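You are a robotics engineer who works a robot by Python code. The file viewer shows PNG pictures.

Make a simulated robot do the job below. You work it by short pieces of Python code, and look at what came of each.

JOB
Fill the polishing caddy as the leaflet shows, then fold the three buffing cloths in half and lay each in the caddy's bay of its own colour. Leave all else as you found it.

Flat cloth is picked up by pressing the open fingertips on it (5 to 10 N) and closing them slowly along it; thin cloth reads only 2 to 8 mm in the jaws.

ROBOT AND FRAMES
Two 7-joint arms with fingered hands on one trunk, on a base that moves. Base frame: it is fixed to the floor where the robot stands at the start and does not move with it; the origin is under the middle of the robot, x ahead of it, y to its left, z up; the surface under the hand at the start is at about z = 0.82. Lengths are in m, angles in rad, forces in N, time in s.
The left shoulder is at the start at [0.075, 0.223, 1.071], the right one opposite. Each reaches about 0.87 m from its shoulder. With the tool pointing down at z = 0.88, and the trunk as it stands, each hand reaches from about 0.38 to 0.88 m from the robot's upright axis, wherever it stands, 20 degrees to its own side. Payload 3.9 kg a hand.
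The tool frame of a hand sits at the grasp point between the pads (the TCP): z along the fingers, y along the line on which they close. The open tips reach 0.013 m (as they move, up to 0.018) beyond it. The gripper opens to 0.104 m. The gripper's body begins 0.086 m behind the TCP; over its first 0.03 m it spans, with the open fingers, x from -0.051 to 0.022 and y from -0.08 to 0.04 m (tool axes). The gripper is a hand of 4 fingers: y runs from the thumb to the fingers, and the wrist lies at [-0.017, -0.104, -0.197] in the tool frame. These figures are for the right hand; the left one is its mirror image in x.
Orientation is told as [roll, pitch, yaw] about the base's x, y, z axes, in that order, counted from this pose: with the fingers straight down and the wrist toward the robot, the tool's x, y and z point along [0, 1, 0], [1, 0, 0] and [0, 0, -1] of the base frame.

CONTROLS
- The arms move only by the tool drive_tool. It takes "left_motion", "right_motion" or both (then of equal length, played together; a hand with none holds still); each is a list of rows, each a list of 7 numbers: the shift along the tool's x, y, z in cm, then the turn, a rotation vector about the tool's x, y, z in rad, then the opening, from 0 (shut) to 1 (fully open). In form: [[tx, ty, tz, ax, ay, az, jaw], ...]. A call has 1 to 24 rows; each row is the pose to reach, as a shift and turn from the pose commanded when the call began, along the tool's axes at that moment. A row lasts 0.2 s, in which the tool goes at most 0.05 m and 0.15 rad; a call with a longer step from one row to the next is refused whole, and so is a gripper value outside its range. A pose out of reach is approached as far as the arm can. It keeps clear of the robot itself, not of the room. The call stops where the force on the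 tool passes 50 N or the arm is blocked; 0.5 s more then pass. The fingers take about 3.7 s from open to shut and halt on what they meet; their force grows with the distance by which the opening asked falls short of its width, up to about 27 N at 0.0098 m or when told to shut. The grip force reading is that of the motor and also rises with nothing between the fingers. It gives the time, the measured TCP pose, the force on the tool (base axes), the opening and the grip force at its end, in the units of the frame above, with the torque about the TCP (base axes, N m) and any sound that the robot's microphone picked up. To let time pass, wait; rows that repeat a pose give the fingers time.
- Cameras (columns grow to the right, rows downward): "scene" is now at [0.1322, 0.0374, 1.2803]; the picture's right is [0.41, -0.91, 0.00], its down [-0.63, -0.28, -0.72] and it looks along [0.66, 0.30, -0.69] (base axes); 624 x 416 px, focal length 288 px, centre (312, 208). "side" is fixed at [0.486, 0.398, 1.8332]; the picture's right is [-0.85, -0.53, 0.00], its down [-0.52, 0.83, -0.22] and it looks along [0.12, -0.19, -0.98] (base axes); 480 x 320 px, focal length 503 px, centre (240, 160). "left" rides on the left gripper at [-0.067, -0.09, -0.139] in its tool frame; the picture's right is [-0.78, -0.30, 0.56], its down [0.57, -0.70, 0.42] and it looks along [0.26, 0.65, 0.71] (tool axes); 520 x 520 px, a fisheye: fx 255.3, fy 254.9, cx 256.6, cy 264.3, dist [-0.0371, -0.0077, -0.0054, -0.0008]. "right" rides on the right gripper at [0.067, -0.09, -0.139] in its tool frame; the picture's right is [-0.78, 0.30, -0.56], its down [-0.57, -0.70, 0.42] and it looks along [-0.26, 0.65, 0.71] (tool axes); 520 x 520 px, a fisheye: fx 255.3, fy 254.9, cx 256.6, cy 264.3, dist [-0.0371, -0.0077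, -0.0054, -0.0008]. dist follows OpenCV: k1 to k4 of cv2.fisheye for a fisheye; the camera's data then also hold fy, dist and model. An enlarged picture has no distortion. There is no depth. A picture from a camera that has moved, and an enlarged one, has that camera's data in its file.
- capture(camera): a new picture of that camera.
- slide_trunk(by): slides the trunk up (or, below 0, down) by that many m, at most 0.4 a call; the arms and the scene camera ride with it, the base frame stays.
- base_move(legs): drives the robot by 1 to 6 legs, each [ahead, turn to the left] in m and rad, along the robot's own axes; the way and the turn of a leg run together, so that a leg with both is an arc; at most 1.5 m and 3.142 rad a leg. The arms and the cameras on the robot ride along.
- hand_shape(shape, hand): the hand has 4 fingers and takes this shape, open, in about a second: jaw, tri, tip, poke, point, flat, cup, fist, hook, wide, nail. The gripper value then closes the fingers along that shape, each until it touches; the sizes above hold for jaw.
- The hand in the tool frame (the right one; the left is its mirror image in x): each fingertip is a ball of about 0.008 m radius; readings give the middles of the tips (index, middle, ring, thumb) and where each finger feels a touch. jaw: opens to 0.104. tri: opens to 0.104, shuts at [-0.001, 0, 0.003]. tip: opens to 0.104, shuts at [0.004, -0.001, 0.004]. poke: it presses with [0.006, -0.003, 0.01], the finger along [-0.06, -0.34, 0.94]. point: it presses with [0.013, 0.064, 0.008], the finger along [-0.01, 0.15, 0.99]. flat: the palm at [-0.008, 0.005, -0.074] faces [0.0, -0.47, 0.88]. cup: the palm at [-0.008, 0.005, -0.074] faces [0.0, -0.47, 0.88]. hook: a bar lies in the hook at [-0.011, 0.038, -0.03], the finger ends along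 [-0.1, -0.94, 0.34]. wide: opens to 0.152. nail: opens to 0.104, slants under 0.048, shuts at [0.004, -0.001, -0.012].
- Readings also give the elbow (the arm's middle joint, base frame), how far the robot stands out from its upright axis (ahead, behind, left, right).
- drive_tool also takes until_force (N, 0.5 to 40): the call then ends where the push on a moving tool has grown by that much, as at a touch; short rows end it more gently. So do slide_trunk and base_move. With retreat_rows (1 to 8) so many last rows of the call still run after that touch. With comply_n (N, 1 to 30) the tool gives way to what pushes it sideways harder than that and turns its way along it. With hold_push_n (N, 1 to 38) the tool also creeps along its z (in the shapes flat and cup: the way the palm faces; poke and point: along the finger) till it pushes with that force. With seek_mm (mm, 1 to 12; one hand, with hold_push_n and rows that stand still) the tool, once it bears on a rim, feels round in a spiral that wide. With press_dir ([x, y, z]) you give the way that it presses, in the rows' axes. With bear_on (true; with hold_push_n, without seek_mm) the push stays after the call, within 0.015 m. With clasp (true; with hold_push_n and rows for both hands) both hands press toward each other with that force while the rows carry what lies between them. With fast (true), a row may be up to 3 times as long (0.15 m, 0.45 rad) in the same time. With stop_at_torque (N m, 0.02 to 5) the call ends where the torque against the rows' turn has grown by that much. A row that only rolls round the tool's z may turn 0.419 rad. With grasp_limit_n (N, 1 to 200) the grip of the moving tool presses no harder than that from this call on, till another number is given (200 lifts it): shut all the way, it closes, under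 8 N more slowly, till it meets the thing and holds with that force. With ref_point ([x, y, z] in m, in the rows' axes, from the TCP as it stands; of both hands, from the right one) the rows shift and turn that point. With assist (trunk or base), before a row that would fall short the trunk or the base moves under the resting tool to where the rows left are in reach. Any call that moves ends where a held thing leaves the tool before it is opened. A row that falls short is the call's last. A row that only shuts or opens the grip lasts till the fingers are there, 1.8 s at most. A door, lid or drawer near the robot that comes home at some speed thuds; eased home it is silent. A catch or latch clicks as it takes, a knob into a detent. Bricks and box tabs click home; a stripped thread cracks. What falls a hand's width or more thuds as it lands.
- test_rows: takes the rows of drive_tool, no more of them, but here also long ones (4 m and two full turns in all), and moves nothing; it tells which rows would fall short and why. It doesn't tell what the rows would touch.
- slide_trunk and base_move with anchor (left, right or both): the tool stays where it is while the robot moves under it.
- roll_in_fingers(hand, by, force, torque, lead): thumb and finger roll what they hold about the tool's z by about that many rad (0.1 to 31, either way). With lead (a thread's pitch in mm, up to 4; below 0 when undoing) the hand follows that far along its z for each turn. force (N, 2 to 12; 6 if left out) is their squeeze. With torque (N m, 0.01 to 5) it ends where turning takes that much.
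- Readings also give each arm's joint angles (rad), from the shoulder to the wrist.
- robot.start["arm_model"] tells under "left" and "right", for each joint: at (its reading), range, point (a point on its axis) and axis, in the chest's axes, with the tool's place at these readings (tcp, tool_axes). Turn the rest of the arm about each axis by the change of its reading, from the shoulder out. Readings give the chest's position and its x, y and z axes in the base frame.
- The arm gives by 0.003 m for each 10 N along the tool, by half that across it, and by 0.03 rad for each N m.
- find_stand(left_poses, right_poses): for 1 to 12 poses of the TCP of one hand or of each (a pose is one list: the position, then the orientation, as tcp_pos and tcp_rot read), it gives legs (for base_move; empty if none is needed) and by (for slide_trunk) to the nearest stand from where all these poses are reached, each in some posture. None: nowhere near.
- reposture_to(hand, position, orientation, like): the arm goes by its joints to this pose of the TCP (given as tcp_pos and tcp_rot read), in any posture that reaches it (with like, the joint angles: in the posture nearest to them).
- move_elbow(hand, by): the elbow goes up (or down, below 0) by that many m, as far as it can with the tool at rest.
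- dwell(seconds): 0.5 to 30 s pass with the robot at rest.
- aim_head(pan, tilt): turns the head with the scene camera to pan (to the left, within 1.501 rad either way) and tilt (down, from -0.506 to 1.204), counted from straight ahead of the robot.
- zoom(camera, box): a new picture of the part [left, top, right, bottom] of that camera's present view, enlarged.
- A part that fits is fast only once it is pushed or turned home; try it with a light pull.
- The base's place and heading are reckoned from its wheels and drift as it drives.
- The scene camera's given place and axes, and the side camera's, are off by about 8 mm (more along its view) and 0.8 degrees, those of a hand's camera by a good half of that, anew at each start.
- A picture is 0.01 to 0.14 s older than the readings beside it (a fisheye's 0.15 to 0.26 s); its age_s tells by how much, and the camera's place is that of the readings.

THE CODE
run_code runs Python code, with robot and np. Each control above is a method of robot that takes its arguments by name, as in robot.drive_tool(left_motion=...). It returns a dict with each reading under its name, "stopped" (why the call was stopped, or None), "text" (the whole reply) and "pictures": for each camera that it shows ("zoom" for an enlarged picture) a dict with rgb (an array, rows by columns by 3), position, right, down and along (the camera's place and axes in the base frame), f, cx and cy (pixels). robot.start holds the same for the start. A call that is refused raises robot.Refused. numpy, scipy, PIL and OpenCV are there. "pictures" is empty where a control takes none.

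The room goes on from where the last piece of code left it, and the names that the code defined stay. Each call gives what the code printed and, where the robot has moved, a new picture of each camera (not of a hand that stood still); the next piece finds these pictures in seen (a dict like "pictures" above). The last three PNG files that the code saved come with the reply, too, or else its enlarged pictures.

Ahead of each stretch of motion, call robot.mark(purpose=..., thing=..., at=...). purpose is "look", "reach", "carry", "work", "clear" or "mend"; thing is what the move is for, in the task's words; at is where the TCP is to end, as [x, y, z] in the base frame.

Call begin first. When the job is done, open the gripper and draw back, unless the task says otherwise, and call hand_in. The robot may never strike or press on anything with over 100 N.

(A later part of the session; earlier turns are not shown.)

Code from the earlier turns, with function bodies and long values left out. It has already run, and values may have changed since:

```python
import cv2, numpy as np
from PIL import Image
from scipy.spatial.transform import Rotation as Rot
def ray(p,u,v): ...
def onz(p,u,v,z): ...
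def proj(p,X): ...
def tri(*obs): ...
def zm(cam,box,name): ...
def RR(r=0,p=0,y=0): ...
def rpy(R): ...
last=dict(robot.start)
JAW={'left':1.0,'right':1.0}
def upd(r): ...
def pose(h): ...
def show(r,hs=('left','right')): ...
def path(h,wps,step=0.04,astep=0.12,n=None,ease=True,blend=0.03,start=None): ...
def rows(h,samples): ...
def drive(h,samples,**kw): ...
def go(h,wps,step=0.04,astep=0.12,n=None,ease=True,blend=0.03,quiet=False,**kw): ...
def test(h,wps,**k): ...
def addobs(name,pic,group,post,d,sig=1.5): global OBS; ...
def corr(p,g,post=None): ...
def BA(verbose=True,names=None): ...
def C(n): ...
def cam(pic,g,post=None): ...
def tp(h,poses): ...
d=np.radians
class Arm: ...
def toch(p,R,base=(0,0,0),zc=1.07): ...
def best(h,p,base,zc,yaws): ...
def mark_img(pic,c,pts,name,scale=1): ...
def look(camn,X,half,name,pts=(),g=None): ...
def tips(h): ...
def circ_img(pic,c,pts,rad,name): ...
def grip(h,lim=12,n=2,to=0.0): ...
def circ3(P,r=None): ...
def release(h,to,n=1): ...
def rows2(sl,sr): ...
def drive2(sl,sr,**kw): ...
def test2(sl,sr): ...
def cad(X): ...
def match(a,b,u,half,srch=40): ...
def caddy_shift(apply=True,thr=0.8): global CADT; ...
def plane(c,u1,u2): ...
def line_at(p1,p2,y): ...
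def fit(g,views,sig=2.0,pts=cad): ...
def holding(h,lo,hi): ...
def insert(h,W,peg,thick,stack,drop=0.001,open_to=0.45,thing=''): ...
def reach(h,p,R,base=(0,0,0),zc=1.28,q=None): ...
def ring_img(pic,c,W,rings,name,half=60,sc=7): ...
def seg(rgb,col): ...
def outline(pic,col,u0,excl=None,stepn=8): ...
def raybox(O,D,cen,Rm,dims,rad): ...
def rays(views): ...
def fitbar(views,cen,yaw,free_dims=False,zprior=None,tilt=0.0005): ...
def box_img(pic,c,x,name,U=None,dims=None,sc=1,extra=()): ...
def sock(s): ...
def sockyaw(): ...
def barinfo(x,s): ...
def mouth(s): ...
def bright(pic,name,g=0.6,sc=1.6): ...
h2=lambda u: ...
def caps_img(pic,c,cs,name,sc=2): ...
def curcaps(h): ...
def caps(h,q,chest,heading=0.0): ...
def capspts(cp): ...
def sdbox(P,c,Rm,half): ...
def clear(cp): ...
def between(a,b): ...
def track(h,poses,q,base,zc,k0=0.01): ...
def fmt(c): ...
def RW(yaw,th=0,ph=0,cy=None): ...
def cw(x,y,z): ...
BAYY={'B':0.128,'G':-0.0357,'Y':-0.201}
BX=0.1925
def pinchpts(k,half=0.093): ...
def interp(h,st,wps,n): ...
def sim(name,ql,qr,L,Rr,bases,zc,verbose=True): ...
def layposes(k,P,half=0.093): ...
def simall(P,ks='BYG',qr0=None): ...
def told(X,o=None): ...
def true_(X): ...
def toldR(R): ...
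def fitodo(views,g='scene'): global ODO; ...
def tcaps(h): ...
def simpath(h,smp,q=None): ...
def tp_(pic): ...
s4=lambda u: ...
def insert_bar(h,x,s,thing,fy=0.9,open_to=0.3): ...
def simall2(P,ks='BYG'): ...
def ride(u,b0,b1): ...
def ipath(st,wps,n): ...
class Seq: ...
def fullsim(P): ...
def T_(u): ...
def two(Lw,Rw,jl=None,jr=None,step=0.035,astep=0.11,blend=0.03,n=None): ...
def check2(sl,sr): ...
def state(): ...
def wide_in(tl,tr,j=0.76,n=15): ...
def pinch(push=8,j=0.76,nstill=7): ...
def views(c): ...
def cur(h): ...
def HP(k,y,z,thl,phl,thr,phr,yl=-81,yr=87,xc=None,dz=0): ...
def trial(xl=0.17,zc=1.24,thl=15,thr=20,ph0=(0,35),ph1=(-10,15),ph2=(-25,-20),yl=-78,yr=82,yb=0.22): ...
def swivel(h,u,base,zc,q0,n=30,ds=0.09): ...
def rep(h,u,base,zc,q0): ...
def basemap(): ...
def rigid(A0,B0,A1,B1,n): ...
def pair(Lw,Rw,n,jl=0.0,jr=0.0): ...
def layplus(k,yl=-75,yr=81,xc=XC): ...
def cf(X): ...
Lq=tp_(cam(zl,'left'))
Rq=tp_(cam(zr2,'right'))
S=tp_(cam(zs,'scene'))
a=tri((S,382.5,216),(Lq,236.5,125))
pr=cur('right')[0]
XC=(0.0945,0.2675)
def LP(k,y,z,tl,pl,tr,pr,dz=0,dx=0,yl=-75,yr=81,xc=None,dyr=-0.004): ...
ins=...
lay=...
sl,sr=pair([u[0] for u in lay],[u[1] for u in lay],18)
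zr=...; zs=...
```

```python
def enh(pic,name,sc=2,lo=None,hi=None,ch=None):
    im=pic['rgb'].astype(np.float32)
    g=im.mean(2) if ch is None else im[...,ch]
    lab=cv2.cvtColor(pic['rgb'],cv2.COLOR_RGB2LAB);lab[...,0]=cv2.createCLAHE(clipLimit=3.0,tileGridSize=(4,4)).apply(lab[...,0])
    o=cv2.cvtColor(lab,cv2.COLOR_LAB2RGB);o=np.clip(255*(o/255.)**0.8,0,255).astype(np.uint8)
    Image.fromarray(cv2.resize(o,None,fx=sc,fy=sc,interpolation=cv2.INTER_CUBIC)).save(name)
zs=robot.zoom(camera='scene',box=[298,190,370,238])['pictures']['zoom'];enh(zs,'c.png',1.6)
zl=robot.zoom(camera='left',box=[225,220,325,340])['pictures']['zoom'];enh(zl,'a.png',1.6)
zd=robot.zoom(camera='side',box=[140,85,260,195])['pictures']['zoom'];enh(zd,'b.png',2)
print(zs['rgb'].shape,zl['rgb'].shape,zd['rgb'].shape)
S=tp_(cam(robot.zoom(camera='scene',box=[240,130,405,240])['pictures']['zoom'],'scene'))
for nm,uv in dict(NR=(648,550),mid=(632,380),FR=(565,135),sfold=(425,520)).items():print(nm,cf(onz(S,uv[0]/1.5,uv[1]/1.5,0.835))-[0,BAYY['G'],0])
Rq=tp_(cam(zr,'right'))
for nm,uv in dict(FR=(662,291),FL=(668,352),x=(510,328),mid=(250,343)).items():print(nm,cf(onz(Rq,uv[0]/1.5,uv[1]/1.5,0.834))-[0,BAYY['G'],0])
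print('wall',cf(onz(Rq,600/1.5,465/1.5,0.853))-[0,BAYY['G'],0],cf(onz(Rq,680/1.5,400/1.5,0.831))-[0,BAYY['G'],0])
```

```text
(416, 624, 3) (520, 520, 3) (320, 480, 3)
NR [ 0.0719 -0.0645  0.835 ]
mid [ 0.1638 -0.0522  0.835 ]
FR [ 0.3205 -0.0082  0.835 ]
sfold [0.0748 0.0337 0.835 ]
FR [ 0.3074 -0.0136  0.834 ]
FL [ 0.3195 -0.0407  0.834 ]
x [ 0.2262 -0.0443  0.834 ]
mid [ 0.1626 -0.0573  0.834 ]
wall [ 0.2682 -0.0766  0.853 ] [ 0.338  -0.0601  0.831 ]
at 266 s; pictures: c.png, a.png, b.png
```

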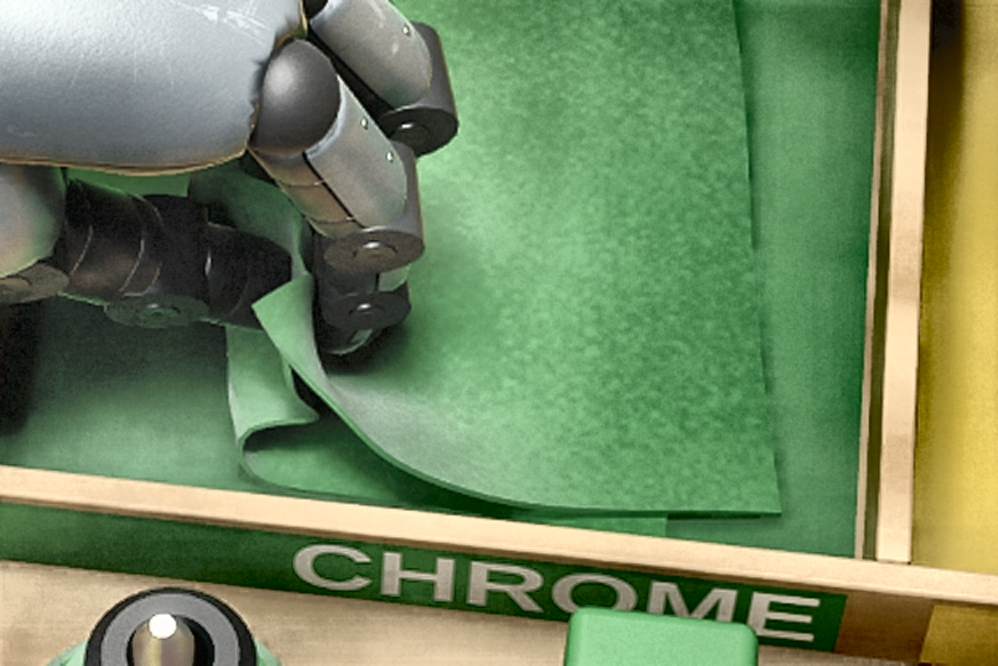

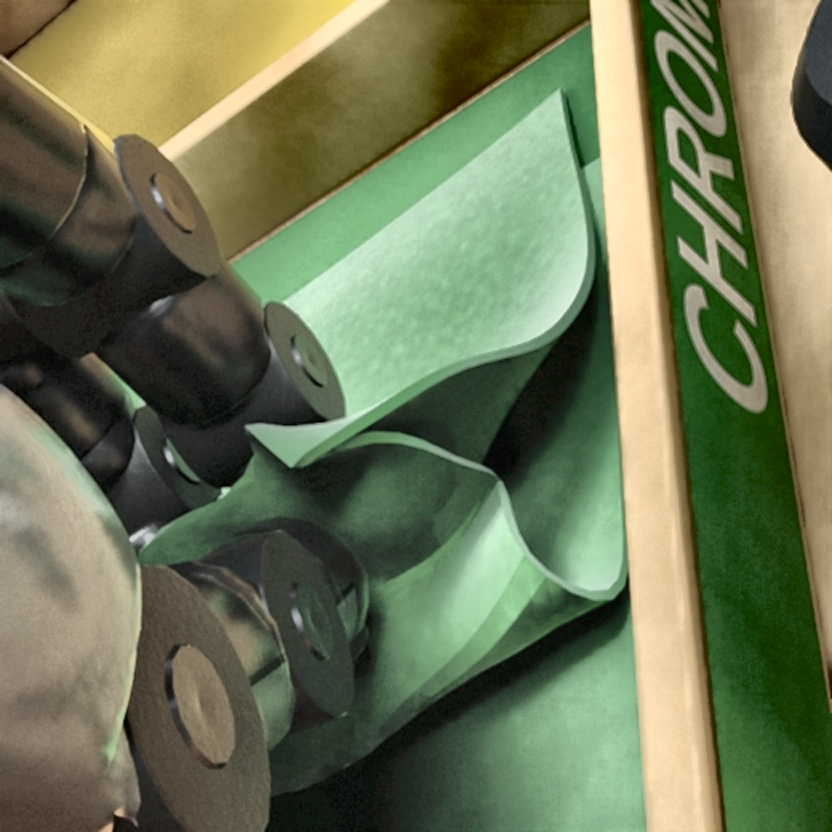

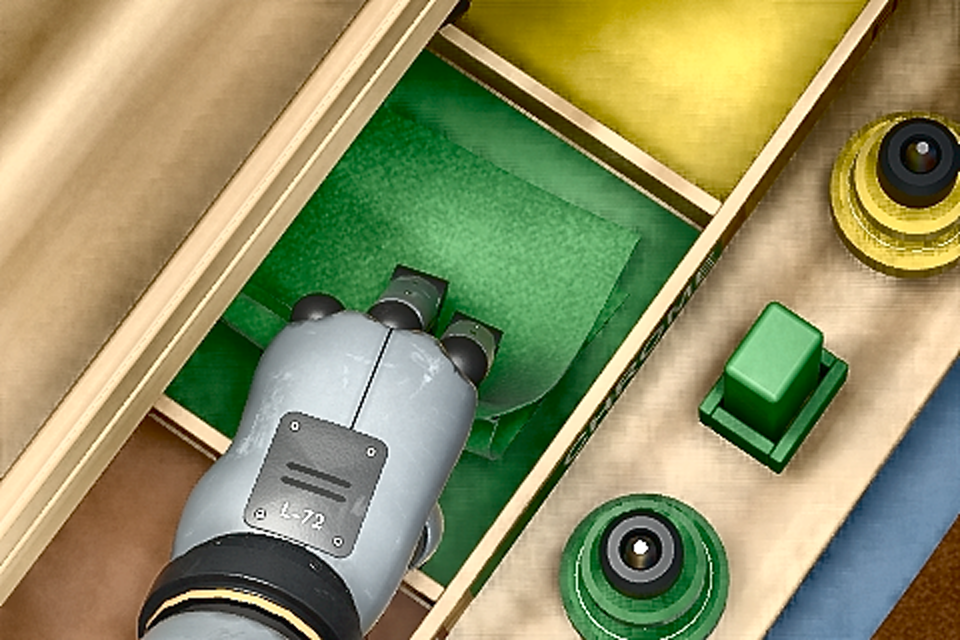

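```python
robot.mark(purpose='work',thing='green buffing cloth (smooth the fold)',at=list(np.round(pose('right')[0]+[0,-0.02,-0.008],3)))
r=upd(robot.drive_tool(right_motion=[[0,0,0,0,0,0,0.0]]*4,hold_push_n=4));show(r,('right',));print(r.get('right_mean force'))
rw=[[0,-0.25*(i+1),0,0,0,0,min(0.39,0.10+0.05*i)] for i in range(8)]
r=upd(robot.drive_tool(right_motion=rw,hold_push_n=4));JAW['right']=rw[-1][-1];show(r,('right',));print(r['right_fingertips'],r.get('right_touch'))
zs=robot.zoom(camera='scene',box=[275,130,380,200])['pictures']['zoom'];enh(zs,'c.png',1.6)
zr=robot.zoom(camera='right',box=[100,220,330,450])['pictures']['zoom'];enh(zr,'b.png',1.6)
```

```text
t 267.5 stopped: None
  right pos [0.8748, 0.2479, 0.8491] rot [-0.262, -0.04, 1.367] F [-0.3, 0.2, 0.7] T [-0.03, 0.0, 0.0] gap 0.0011 gf 27.6
[-0.19, 0.25, 0.57]
t 269.5 stopped: None
  right pos [0.8714, 0.2287, 0.8482] rot [-0.262, -0.042, 1.367] F [0.0, 0.4, 0.6] T [-0.08, -0.01, -0.02] gap 0.0396 gf 0.1
[[0.0089, 0.0281, 0.0036], [-0.0115, 0.0283, 0.0042], [-0.0297, -0.0071, -0.0541], [0.0001, -0.0285, 0.0029]] None
at 269 s; pictures: scene, right, side, c.png, b.png
```

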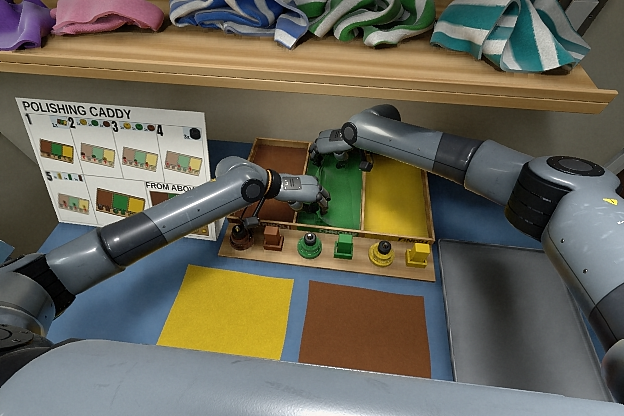

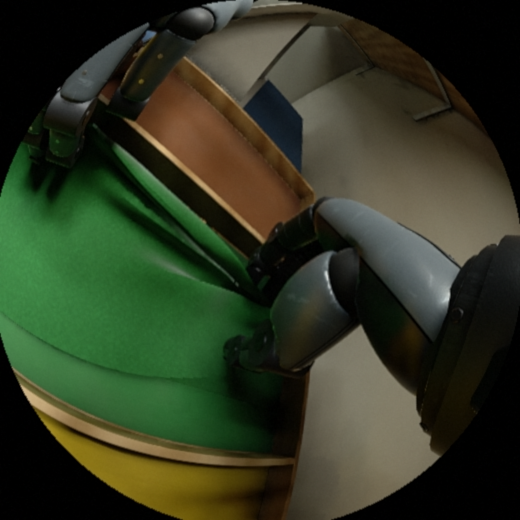

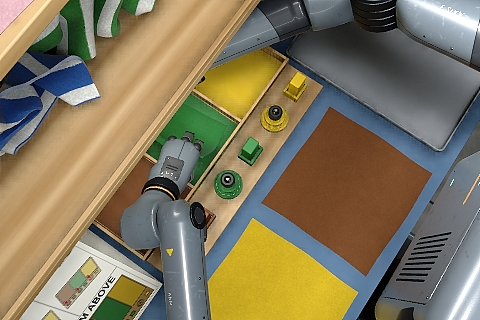

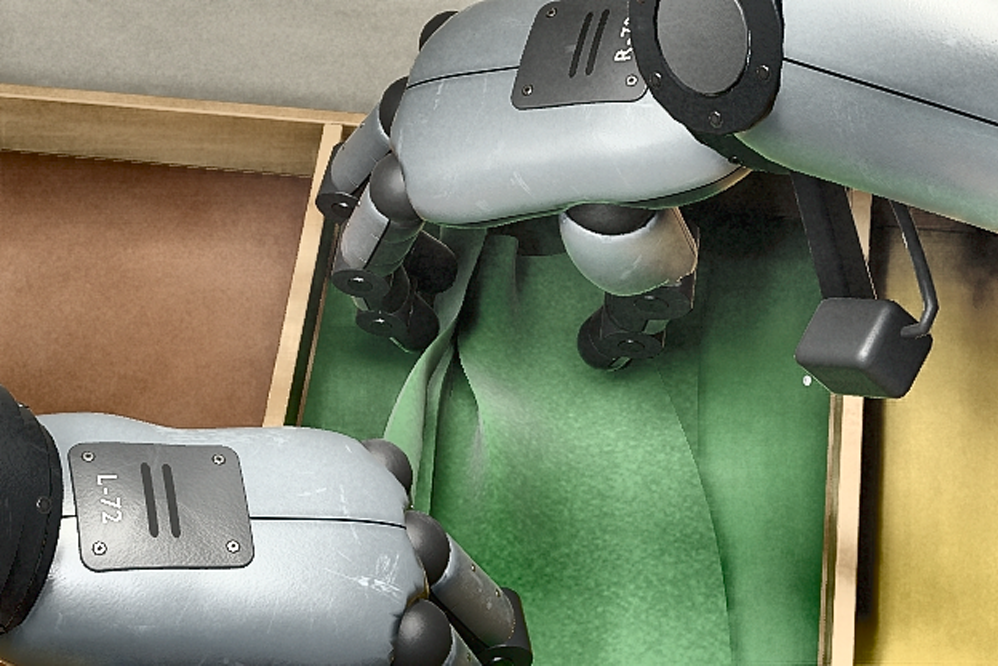

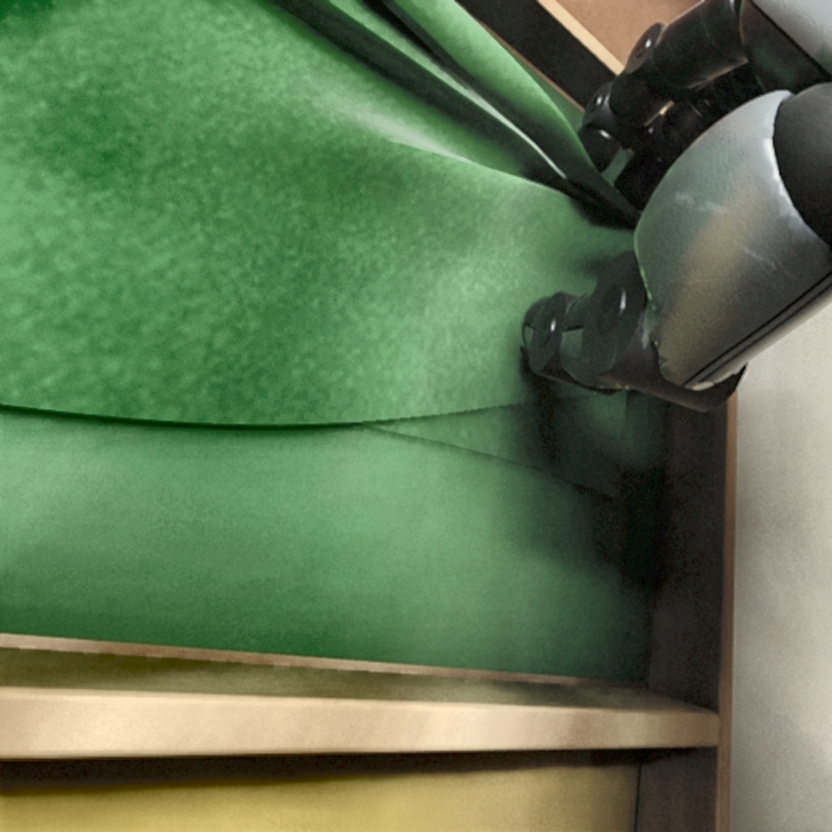

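```python
print([cf(true_(t))-[0,BAYY['G'],0] for t in tips('right')])
p,R=pose('right');th_=tips('right')[3]
def about(h,pt,Rw,shift=(0,0,0)):
    p,R=pose(h);return pt+Rw@(p-pt)+np.array(shift,float),Rw@R
ax=told(cw(1,0,0))-told(cw(0,0,0))
S_=[(*about('right',th_,Rot.from_rotvec(ax*d(7)*a).as_matrix(),(0,0.003*a,0)),JAW['right']) for a in(0.4,0.8,1,1,1,1,1,1)]
r=drive('right',S_,hold_push_n=3.5);print(r.get('right_mean force'),r.get('right_touch'))
print([cf(true_(t))-[0,BAYY['G'],0] for t in tips('right')])
zr=robot.zoom(camera='right',box=[100,220,330,450])['pictures']['zoom'];enh(zr,'b.png',1.6)
```

```text
[array([0.2625, 0.0433, 0.8436]), array([0.2821, 0.0402, 0.8483]), array([0.2787, 0.0024, 0.9078]), array([ 0.262 , -0.014 ,  0.8442])]
[-0.21, 0.1, 2.11] None
[array([0.2646, 0.0456, 0.8446]), array([0.2842, 0.042 , 0.8489]), array([ 0.2808, -0.0026,  0.9035]), array([ 0.2641, -0.0113,  0.8384])]
at 271 s; pictures: scene, right, side, b.png
```

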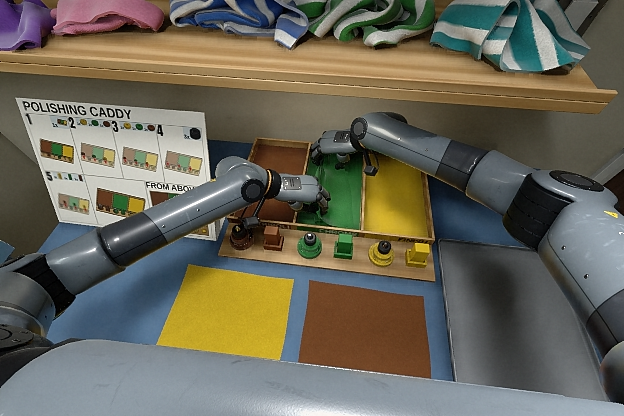

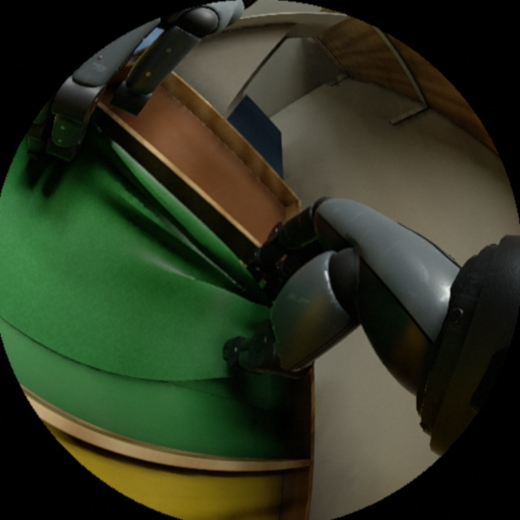

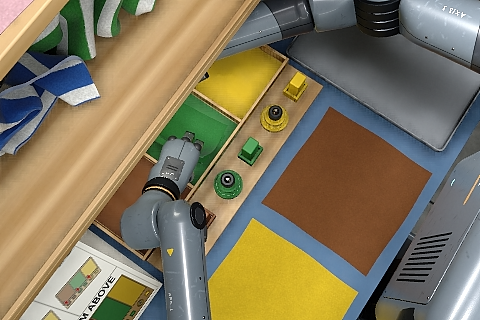

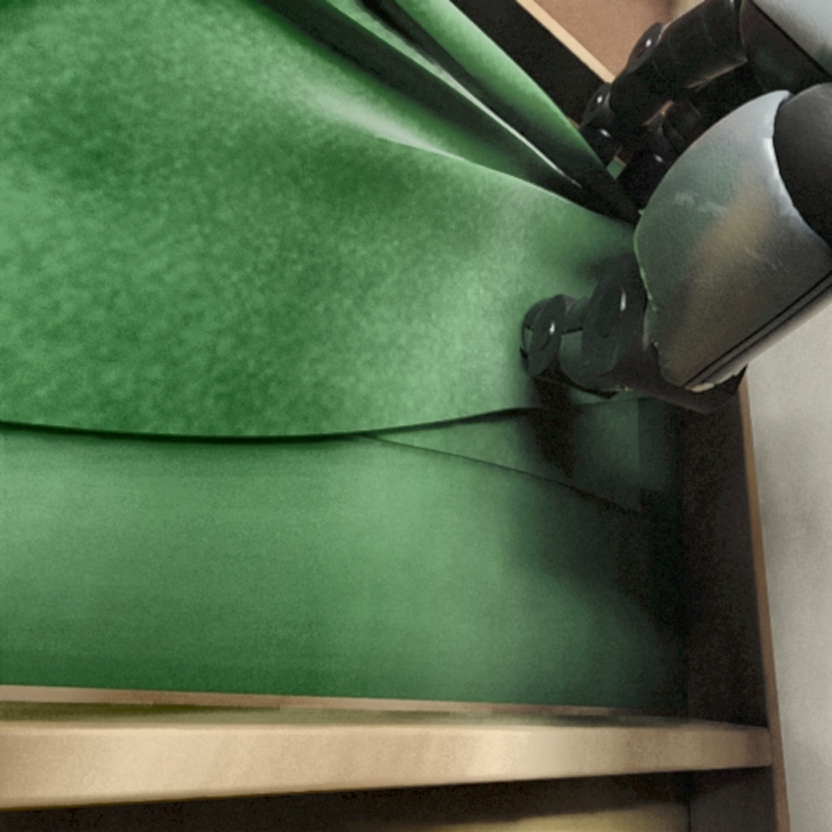

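```python
print(last['right_force'])
p,R=pose('right');j0=JAW['right'];ey=R[:,1];eh=ey*[1,1,0];eh/=np.linalg.norm(eh)
S_=[]
for a in np.linspace(0,1,8)[1:]:
    w=0.03*a
    S_.append((p+ey*w/2-eh*w,R,j0+w/0.104))
r=drive('right',S_,hold_push_n=3.5);show(r,('right',));print(r.get('right_touch'))
print([cf(true_(t))-[0,BAYY['G'],0] for t in tips('right')])
zs=robot.zoom(camera='scene',box=[275,130,380,200])['pictures']['zoom'];enh(zs,'c.png',1.6)
zr=robot.zoom(camera='right',box=[100,220,330,450])['pictures']['zoom'];enh(zr,'b.png',1.6)
```

```text
[-0.9, -0.1, 3.6]
t 273.2 stopped: None
  right pos [0.8713, 0.2182, 0.8476] rot [-0.246, -0.161, 1.368] F [1.2, 2.9, 5.3] T [-0.33, 0.05, 0.01] gap 0.0734 gf 2.1
[None, None, None, [0.0044, -0.0555, 0.0113]]
[array([0.2633, 0.0467, 0.8481]), array([0.2835, 0.0438, 0.8534]), array([ 0.2791, -0.0152,  0.9054]), array([ 0.2593, -0.0429,  0.837 ])]
at 273 s; pictures: scene, right, side, c.png, b.png
```

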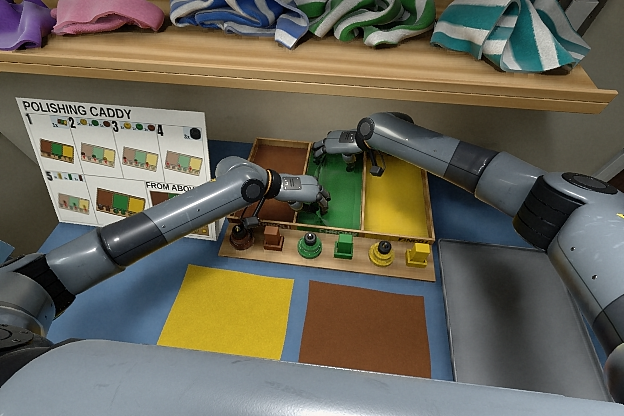

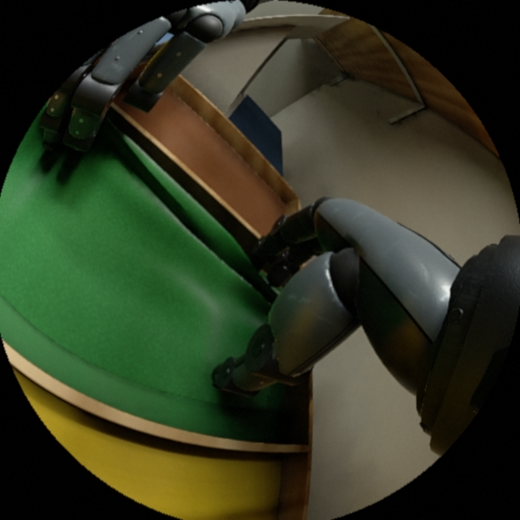

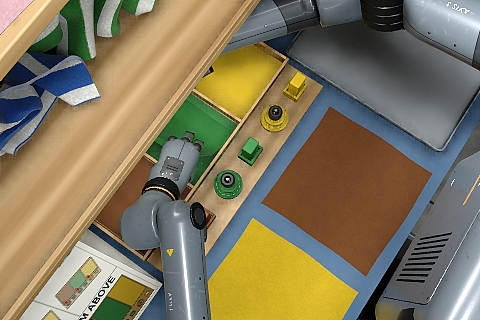

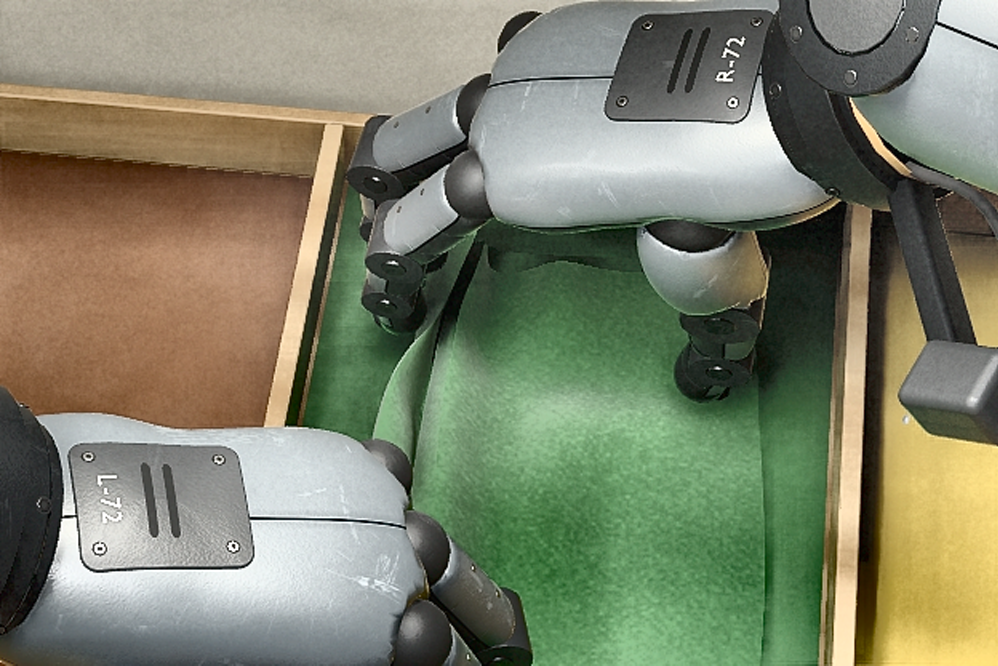

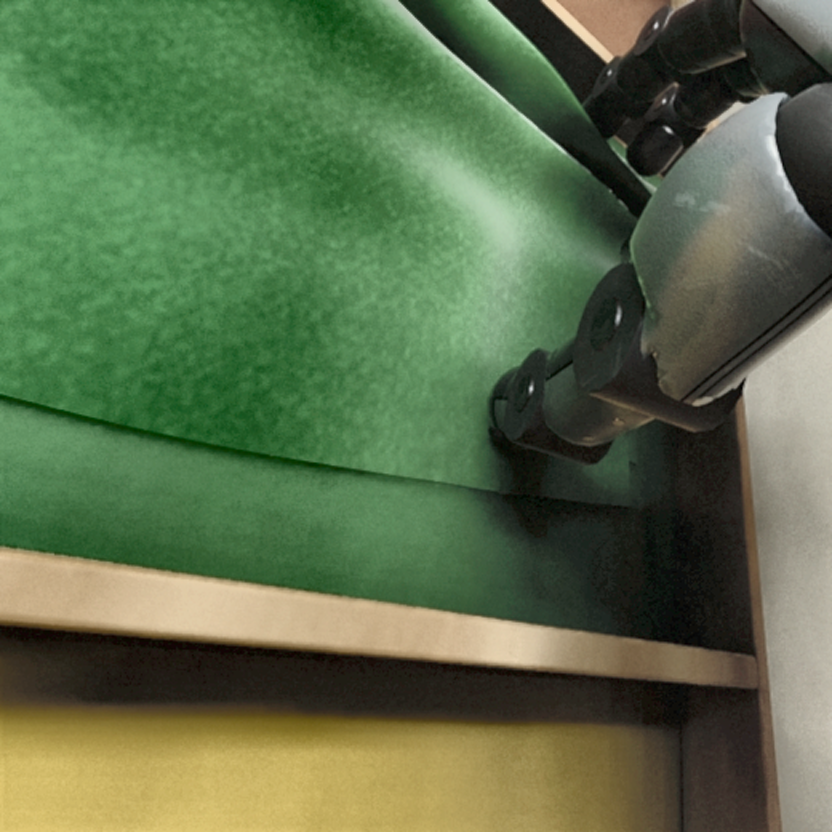

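```python
Lp=LP('G',0.047,0.868,10,-8,0,0)[0]
robot.mark(purpose='work',thing='green buffing cloth (fold in half)',at=list(np.round(told(Lp[0]),3)))
r=go('left',[(*T_(Lp),0.0)],step=0.008)
robot.mark(purpose='clear',thing='green buffing cloth',at=list(np.round(told(Lp[0])+[0,0,0.05],3)))
r=release('left',0.25)
zs=robot.zoom(camera='scene',box=[298,190,370,238])['pictures']['zoom'];enh(zs,'c.png',1.6)
zl=robot.zoom(camera='left',box=[205,220,345,380])['pictures']['zoom'];enh(zl,'a.png',1.6)
```

```text
t 274.6 stopped: None
  left pos [0.7023, 0.2698, 0.8689] rot [0.131, -0.174, -1.356] F [0.3, 0.0, -0.1] T [0.02, -0.01, -0.01] gap 0.0083 gf 27.1
t 275.7 stopped: None
  left pos [0.7016, 0.2702, 0.8686] rot [0.131, -0.174, -1.356] F [-0.2, 0.2, -0.2] T [-0.01, -0.02, -0.02] gap 0.0241 gf 0.0
at 276 s; pictures: scene, right, left, side, c.png, a.png
```

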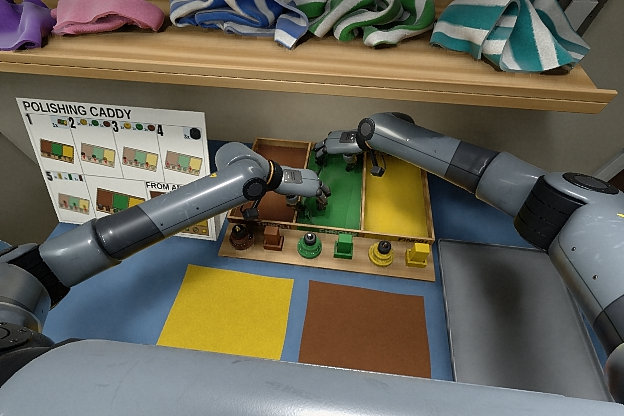

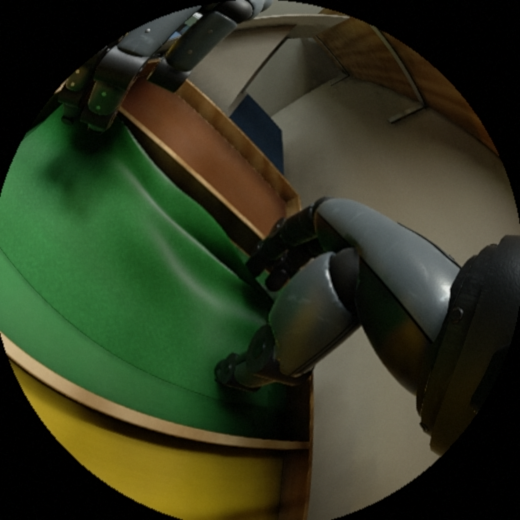

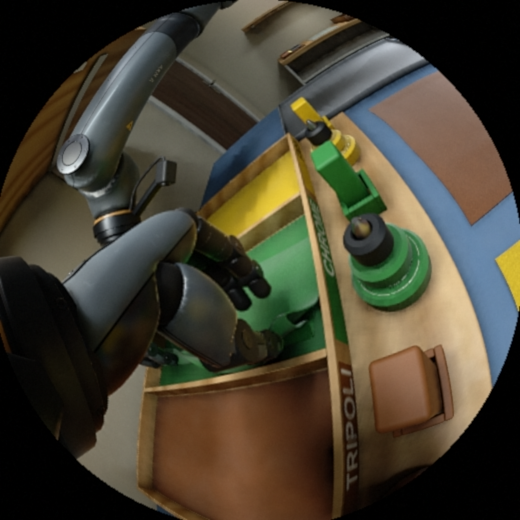

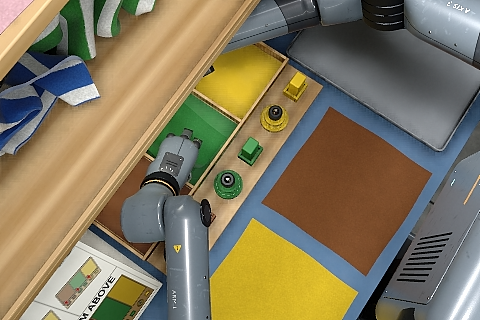

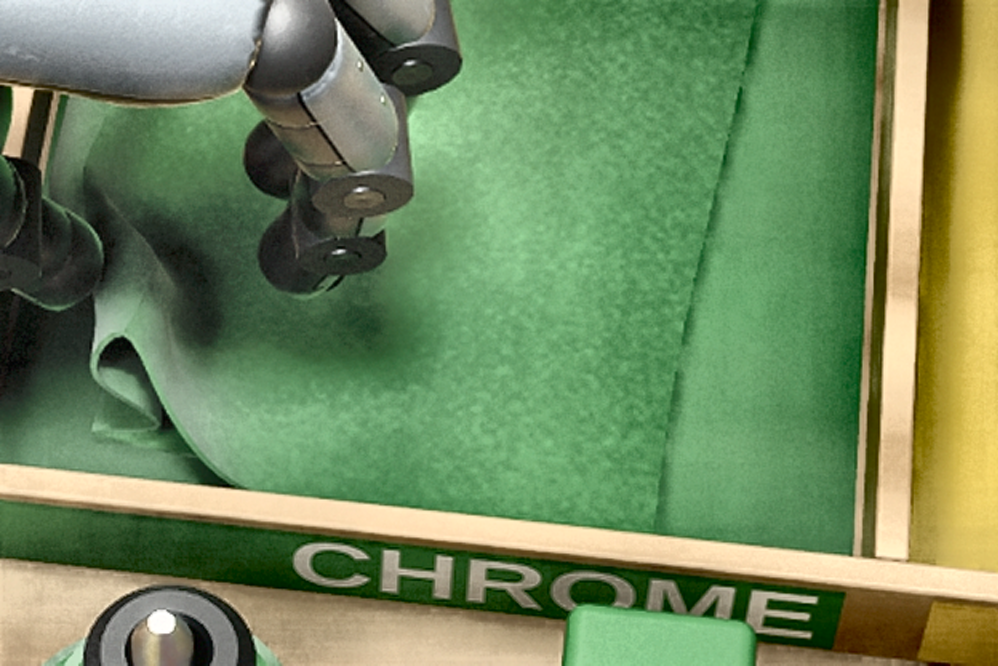

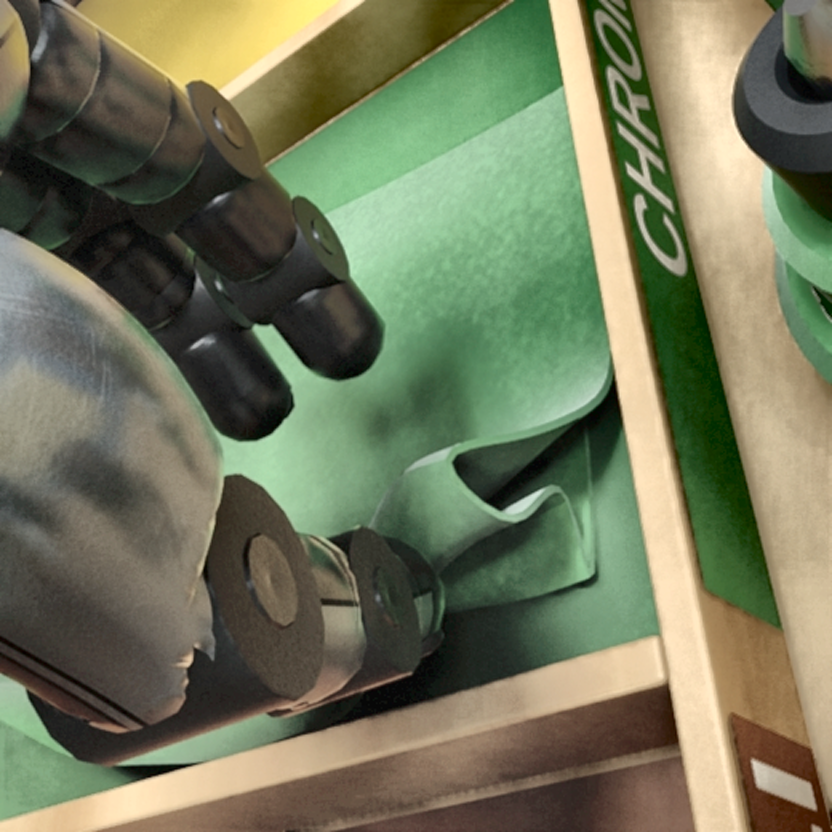

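```python
Lc,Rc_=cur('left'),cur('right')
Lw=[(Lc[0]+[0,0.004,0.03],Lc[1]),(Lc[0]+[-0.02,0.01,0.065],RW(-75,14,-4))]
Rw=[(Rc_[0]+[0,0.0,0.025],Rc_[1]),(Rc_[0]+[-0.02,-0.02,0.07],RW(81,19,20))]
sl,sr=pair(Lw,Rw,6,jl=None,jr=None)
if check2(sl,sr):
    robot.mark(purpose='clear',thing='green buffing cloth',at=list(np.round(sr[-1][0],3)))
    drive2(sl,sr);state()
    zs=robot.zoom(camera='scene',box=[262,140,404,235])['pictures']['zoom'];enh(zs,'c.png',1.8)
    zl=robot.zoom(camera='left',box=[150,230,400,480])['pictures']['zoom'];enh(zl,'a.png',1.6)
    zr=robot.zoom(camera='right',box=[30,180,300,450])['pictures']['zoom'];enh(zr,'b.png',1.8)
```

```text
model    err 0.000 0.000 marg 0.31 0.90 Lshelf 0.051(j6) Lleaf 0.056(j6) Lrow 0.043(thumb) Lwalls 0.034(thumb) Rshelf 0.032(elbow) Rwalls 0.011(thumb)
      [ 0.41  0.99 -0.72  2.21  1.06 -0.87 -0.38] [ 0.94  0.73 -1.06  1.45  1.79 -0.49 -0.99]
6 every row is in reach
t 276.7 stopped: stopped in row 4 (right hand): the held thing left the tool; the commanded pose is now the measured one
  left pos [0.6959, 0.2748, 0.9087] rot [0.159, -0.164, -1.358] F [0.0, 0.1, -0.1] T [0.0, -0.01, -0.03] gap 0.0241 gf 0.0
  right pos [0.8651, 0.2099, 0.8834] rot [-0.251, -0.232, 1.365] F [-0.2, 0.4, 0.0] T [-0.03, -0.05, -0.04] gap 0.068 gf 0.0
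L [0.435, 0.937, -0.745, 2.087, 1.162, -0.834, -0.466] row 0.048(thumb) 
R [1.054, 0.604, -1.182, 1.264, 1.7, -0.548, -0.901] shelf 0.037(elbow) walls 0.037(thumb) (np.float64(0.103), 'palm2', 'palm1') [0.1842, 0.2164, 1.2444]
at 277 s; pictures: scene, right, left, side, c.png, a.png, b.png
```

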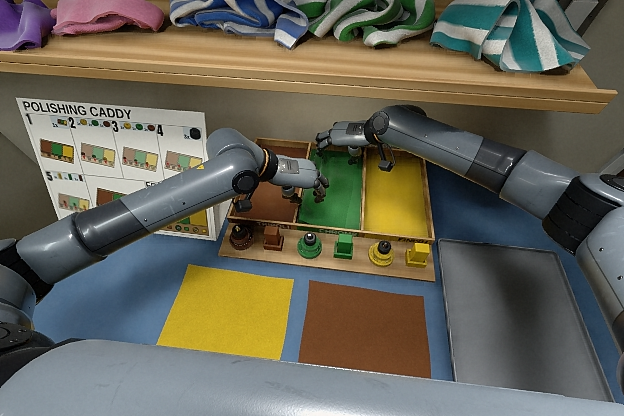

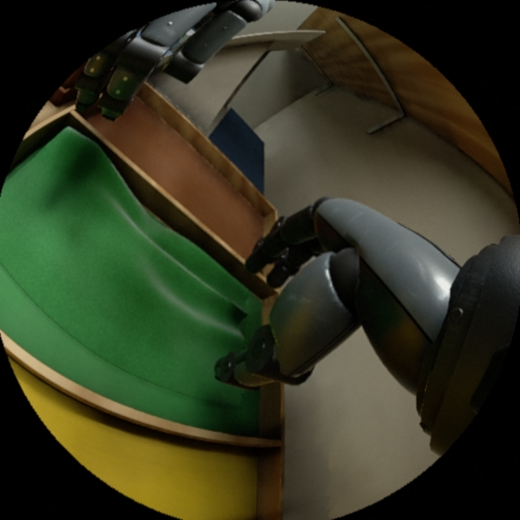

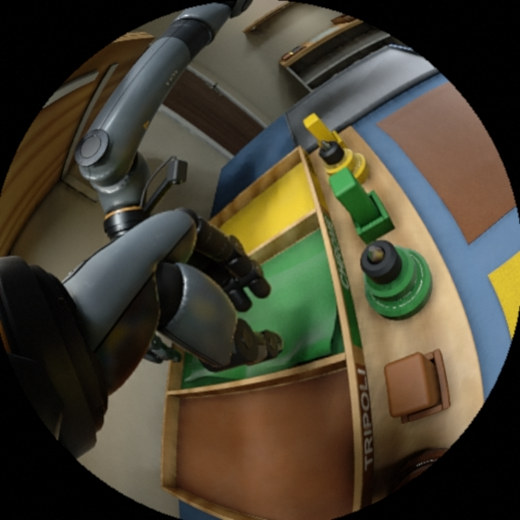

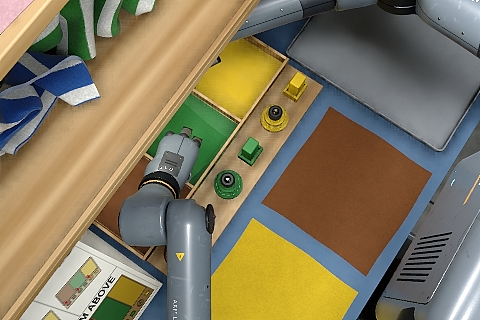

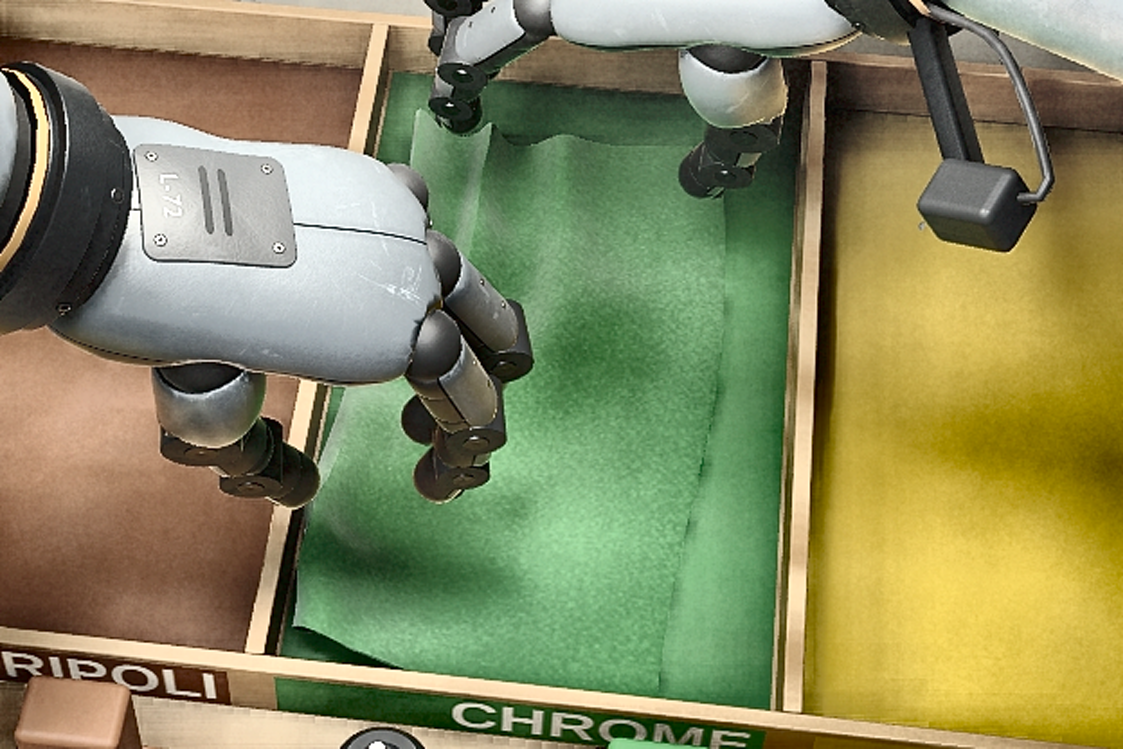

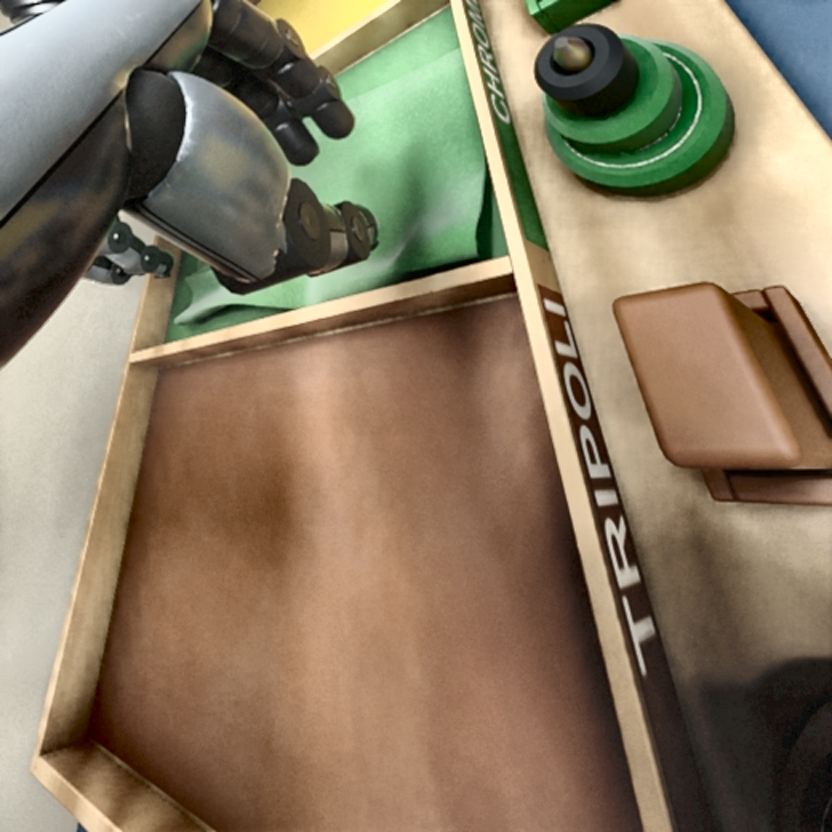

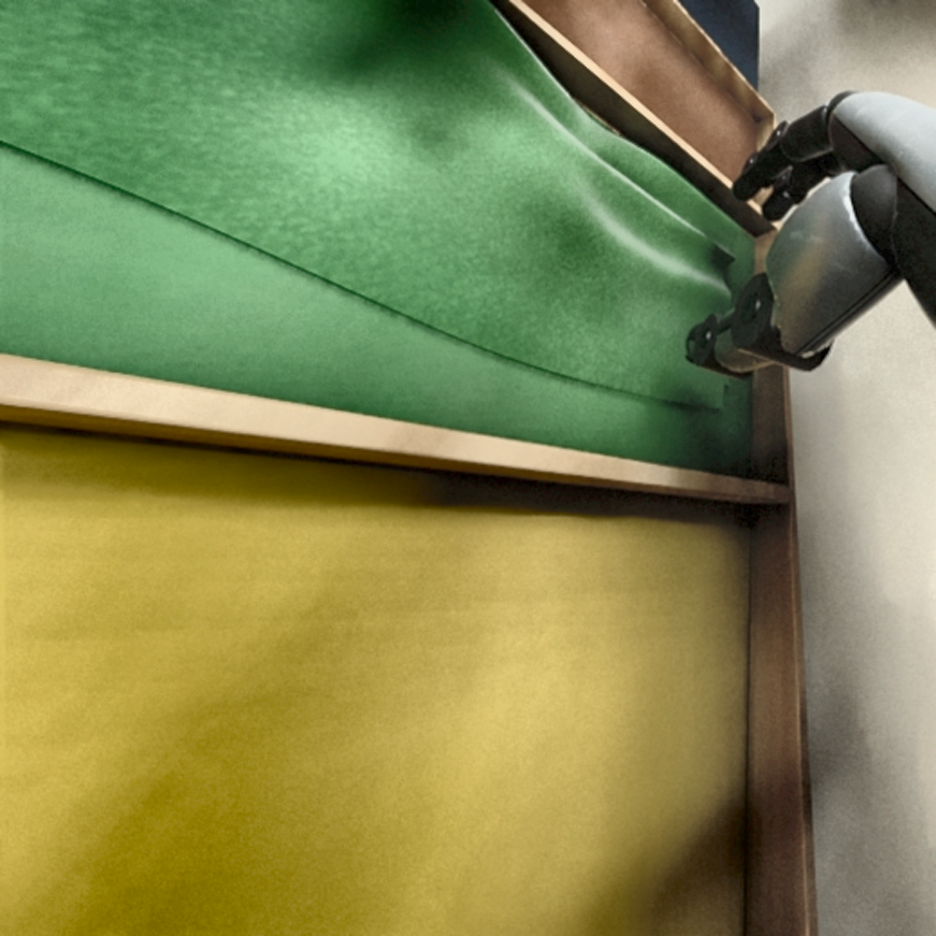

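```python
XC=(BX-0.089,BX+0.089)
def layminus(k,y0=0.10,yl=-78,yr=83):
    f=lambda y,z,tl,pl,tr,pr,dz=0,dx=0:LP(k,y,z,tl,pl,tr,pr,dz,dx,yl,yr,XC,0)
    ins=[f(0.0,0.985,18,-4,18,35,-0.008,-0.04),f(0.045,0.962,20,-4,18,33,-0.004),f(y0,0.928,15,0,18,30)]
    lay=[f(y0-0.025,0.915,14,4,18,28),f(0.045,0.903,14,8,17,26),f(0.015,0.886,13,11,16,24),f(-0.008,0.868,12,13,16,22),f(-0.022,0.853,12,14,15,20)]
    return ins,lay
def cycle(s,k,xp,xl,yb,yl=-84,yr=86,y0=0.10,thp=5):
    s.base('back',(xp,yb,0))
    n,f=pinchpts(k);pl=(n+[0,0,.012],RW(yl,thp));pr=(f+[0,0,.012],RW(yr,thp))
    s.arms(k+' pinch',[(pl[0]+[0,0,.05],pl[1]),pl],[(pr[0]+[0,0,.05],pr[1]),pr]);s.q()
    ins,lay=layminus(k,y0)
    c=LP(k,0,0.985,12,-4,18,35,-0.008,0,-78,83,XC,0);sh=np.array([c[1][0][0]-(xp+0.63),0,0])
    s.arms(' lift',[(pl[0]+[0.01,0,.08],pl[1]),(pl[0]+[0.03,0,.14],pl[1]),(c[0][0]-sh,c[0][1])],[(pr[0]+[0.01,0,.08],pr[1]),(pr[0]+[0.03,0,.14],pr[1]),(c[1][0]-sh,c[1][1])]);s.q()
    s.base(' fwd',(xl,yb,0))
    s.arms(' in',[u[0] for u in ins],[u[1] for u in ins],8);s.q()
    s.arms(' lay',[u[0] for u in lay],[u[1] for u in lay],8);s.q()
    e=lay[-1];s.arms(' up',[(e[0][0]+[-.02,0,.09],RW(-78,18,0))],[(e[1][0]+[-.02,0,.09],RW(83,18,30))],4)
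s=Seq(1.244)
s.arms('up',[(s.L[0]+[-0.03,0.02,0.04],RW(-78,14,-4))],[(s.R[0]+[-0.03,0,0.06],RW(83,18,25))],4)
cycle(s,'Y',-0.05,0.17,0.218)
cycle(s,'B',-0.05,0.17,0.218,y0=0.075)
```

```text
up       err 0.000 0.000 marg 0.24 1.00 Lshelf 0.047(j6) Lrow 0.050(thumb) Rshelf 0.034(j6) Rwalls 0.050(thumb)
back     err 0.000 0.000 marg 0.24 1.00 Lshelf 0.047(j6) Rshelf 0.034(j6) Rrow 0.043(thumb)
Y pinch  err 0.000 0.000 marg 0.14 0.54 Rrow 0.037(thumb)
       [-0.07  1.31 -0.52  2.27  1.46 -0.81 -0.97] [ 1.18  0.14 -1.42  1.13  1.33 -0.65 -0.31]
 lift    err 0.000 0.000 marg 0.06 0.60 Rrow 0.059(palm2)
       [ 0.81  0.41 -1.05  2.01  0.72 -1.12  0.06] [ 0.55  0.97 -0.49  1.52  2.25 -0.87 -1.44]
 fwd     err 0.000 0.000 marg 0.50 0.63 Lshelf 0.042(j6) Rshelf 0.016(j6)
 in      err 0.000 0.000 marg 0.53 0.73 Lshelf 0.019(j6) Rshelf 0.016(j6)
       [ 0.78  0.64 -1.03  1.92  0.87 -0.94 -0.2 ] [ 0.79  0.55 -0.54  1.11  1.89 -0.89 -1.41]
 lay     err 0.000 0.000 marg 0.54 0.70 Lshelf 0.033(j6) Lrow 0.048(palm1) Lwalls 0.006(fing) Rshelf 0.054(j6) Rwalls 0.001(thumb)
       [ 1.    0.14 -1.26  1.36  0.77 -1.03 -0.09] [ 0.84  0.55 -0.47  0.74  1.85 -1.12 -1.66]
 up      err 0.000 0.000 marg 0.60 0.86 Lshelf 0.031(j6) Lrow 0.048(thumb) Lwalls 0.030(fing) Rshelf 0.034(j6) Rwalls 0.021(thumb)
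back     err 0.000 0.000 marg 0.74 0.90 Lshelf 0.031(j6) Lrow 0.059(thumb) Rshelf 0.034(j6) Rrow 0.042(thumb)
B pinch  err 0.000 0.000 marg 0.30 0.71 Rrow 0.027(thumb)
       [ 0.55  0.68 -1.29  2.14  0.63 -0.91 -0.04] [ 0.56  0.76 -0.83  1.74  1.27 -0.99 -0.73]
 lift    err 0.000 0.000 marg 0.07 0.67 Rrow 0.055(palm2)
       [ 0.27  1.47 -0.44  2.36  1.66 -0.77 -0.68] [ 0.75  0.29 -0.76  1.47  1.27 -0.54 -0.73]
 fwd     err 0.000 0.000 marg 0.15 0.70 Rshelf 0.042(j6)
 in      err 0.000 0.041 marg 0.19 0.21 Lshelf 0.032(j6) Lleaf -0.028(thumb) Rshelf 0.025(fore) LR 0.055(fing/cam)
       [ 0.38  1.24 -0.52  1.95  1.66 -0.91 -1.01] [ 1.17 -0.19 -0.45  0.46  1.56 -0.61 -1.42]
 lay     err 0.000 0.035 marg 0.52 0.24 Lshelf 0.038(j7) Lleaf -0.012(thumb) Lrow 0.048(palm1) Lwalls 0.006(fing) Rshelf 0.053(fore) Rwalls -0.002(thumb) LR 0.046(fing/cam)
       [ 0.56  0.95 -0.9   1.92  1.04 -0.99 -0.58] [ 1.1  -0.06 -0.58  0.46  1.57 -0.71 -1.42]
 up      err 0.000 1.977 marg 0.34 0.02 Lshelf 0.040(j6) Lleaf 0.047(j6) Lrow 0.048(thumb) Lwalls 0.030(fing) Rshelf 0.009(fore) Rwalls 0.022(thumb)
at 277 s; pictures: none, as the robot has not moved
```

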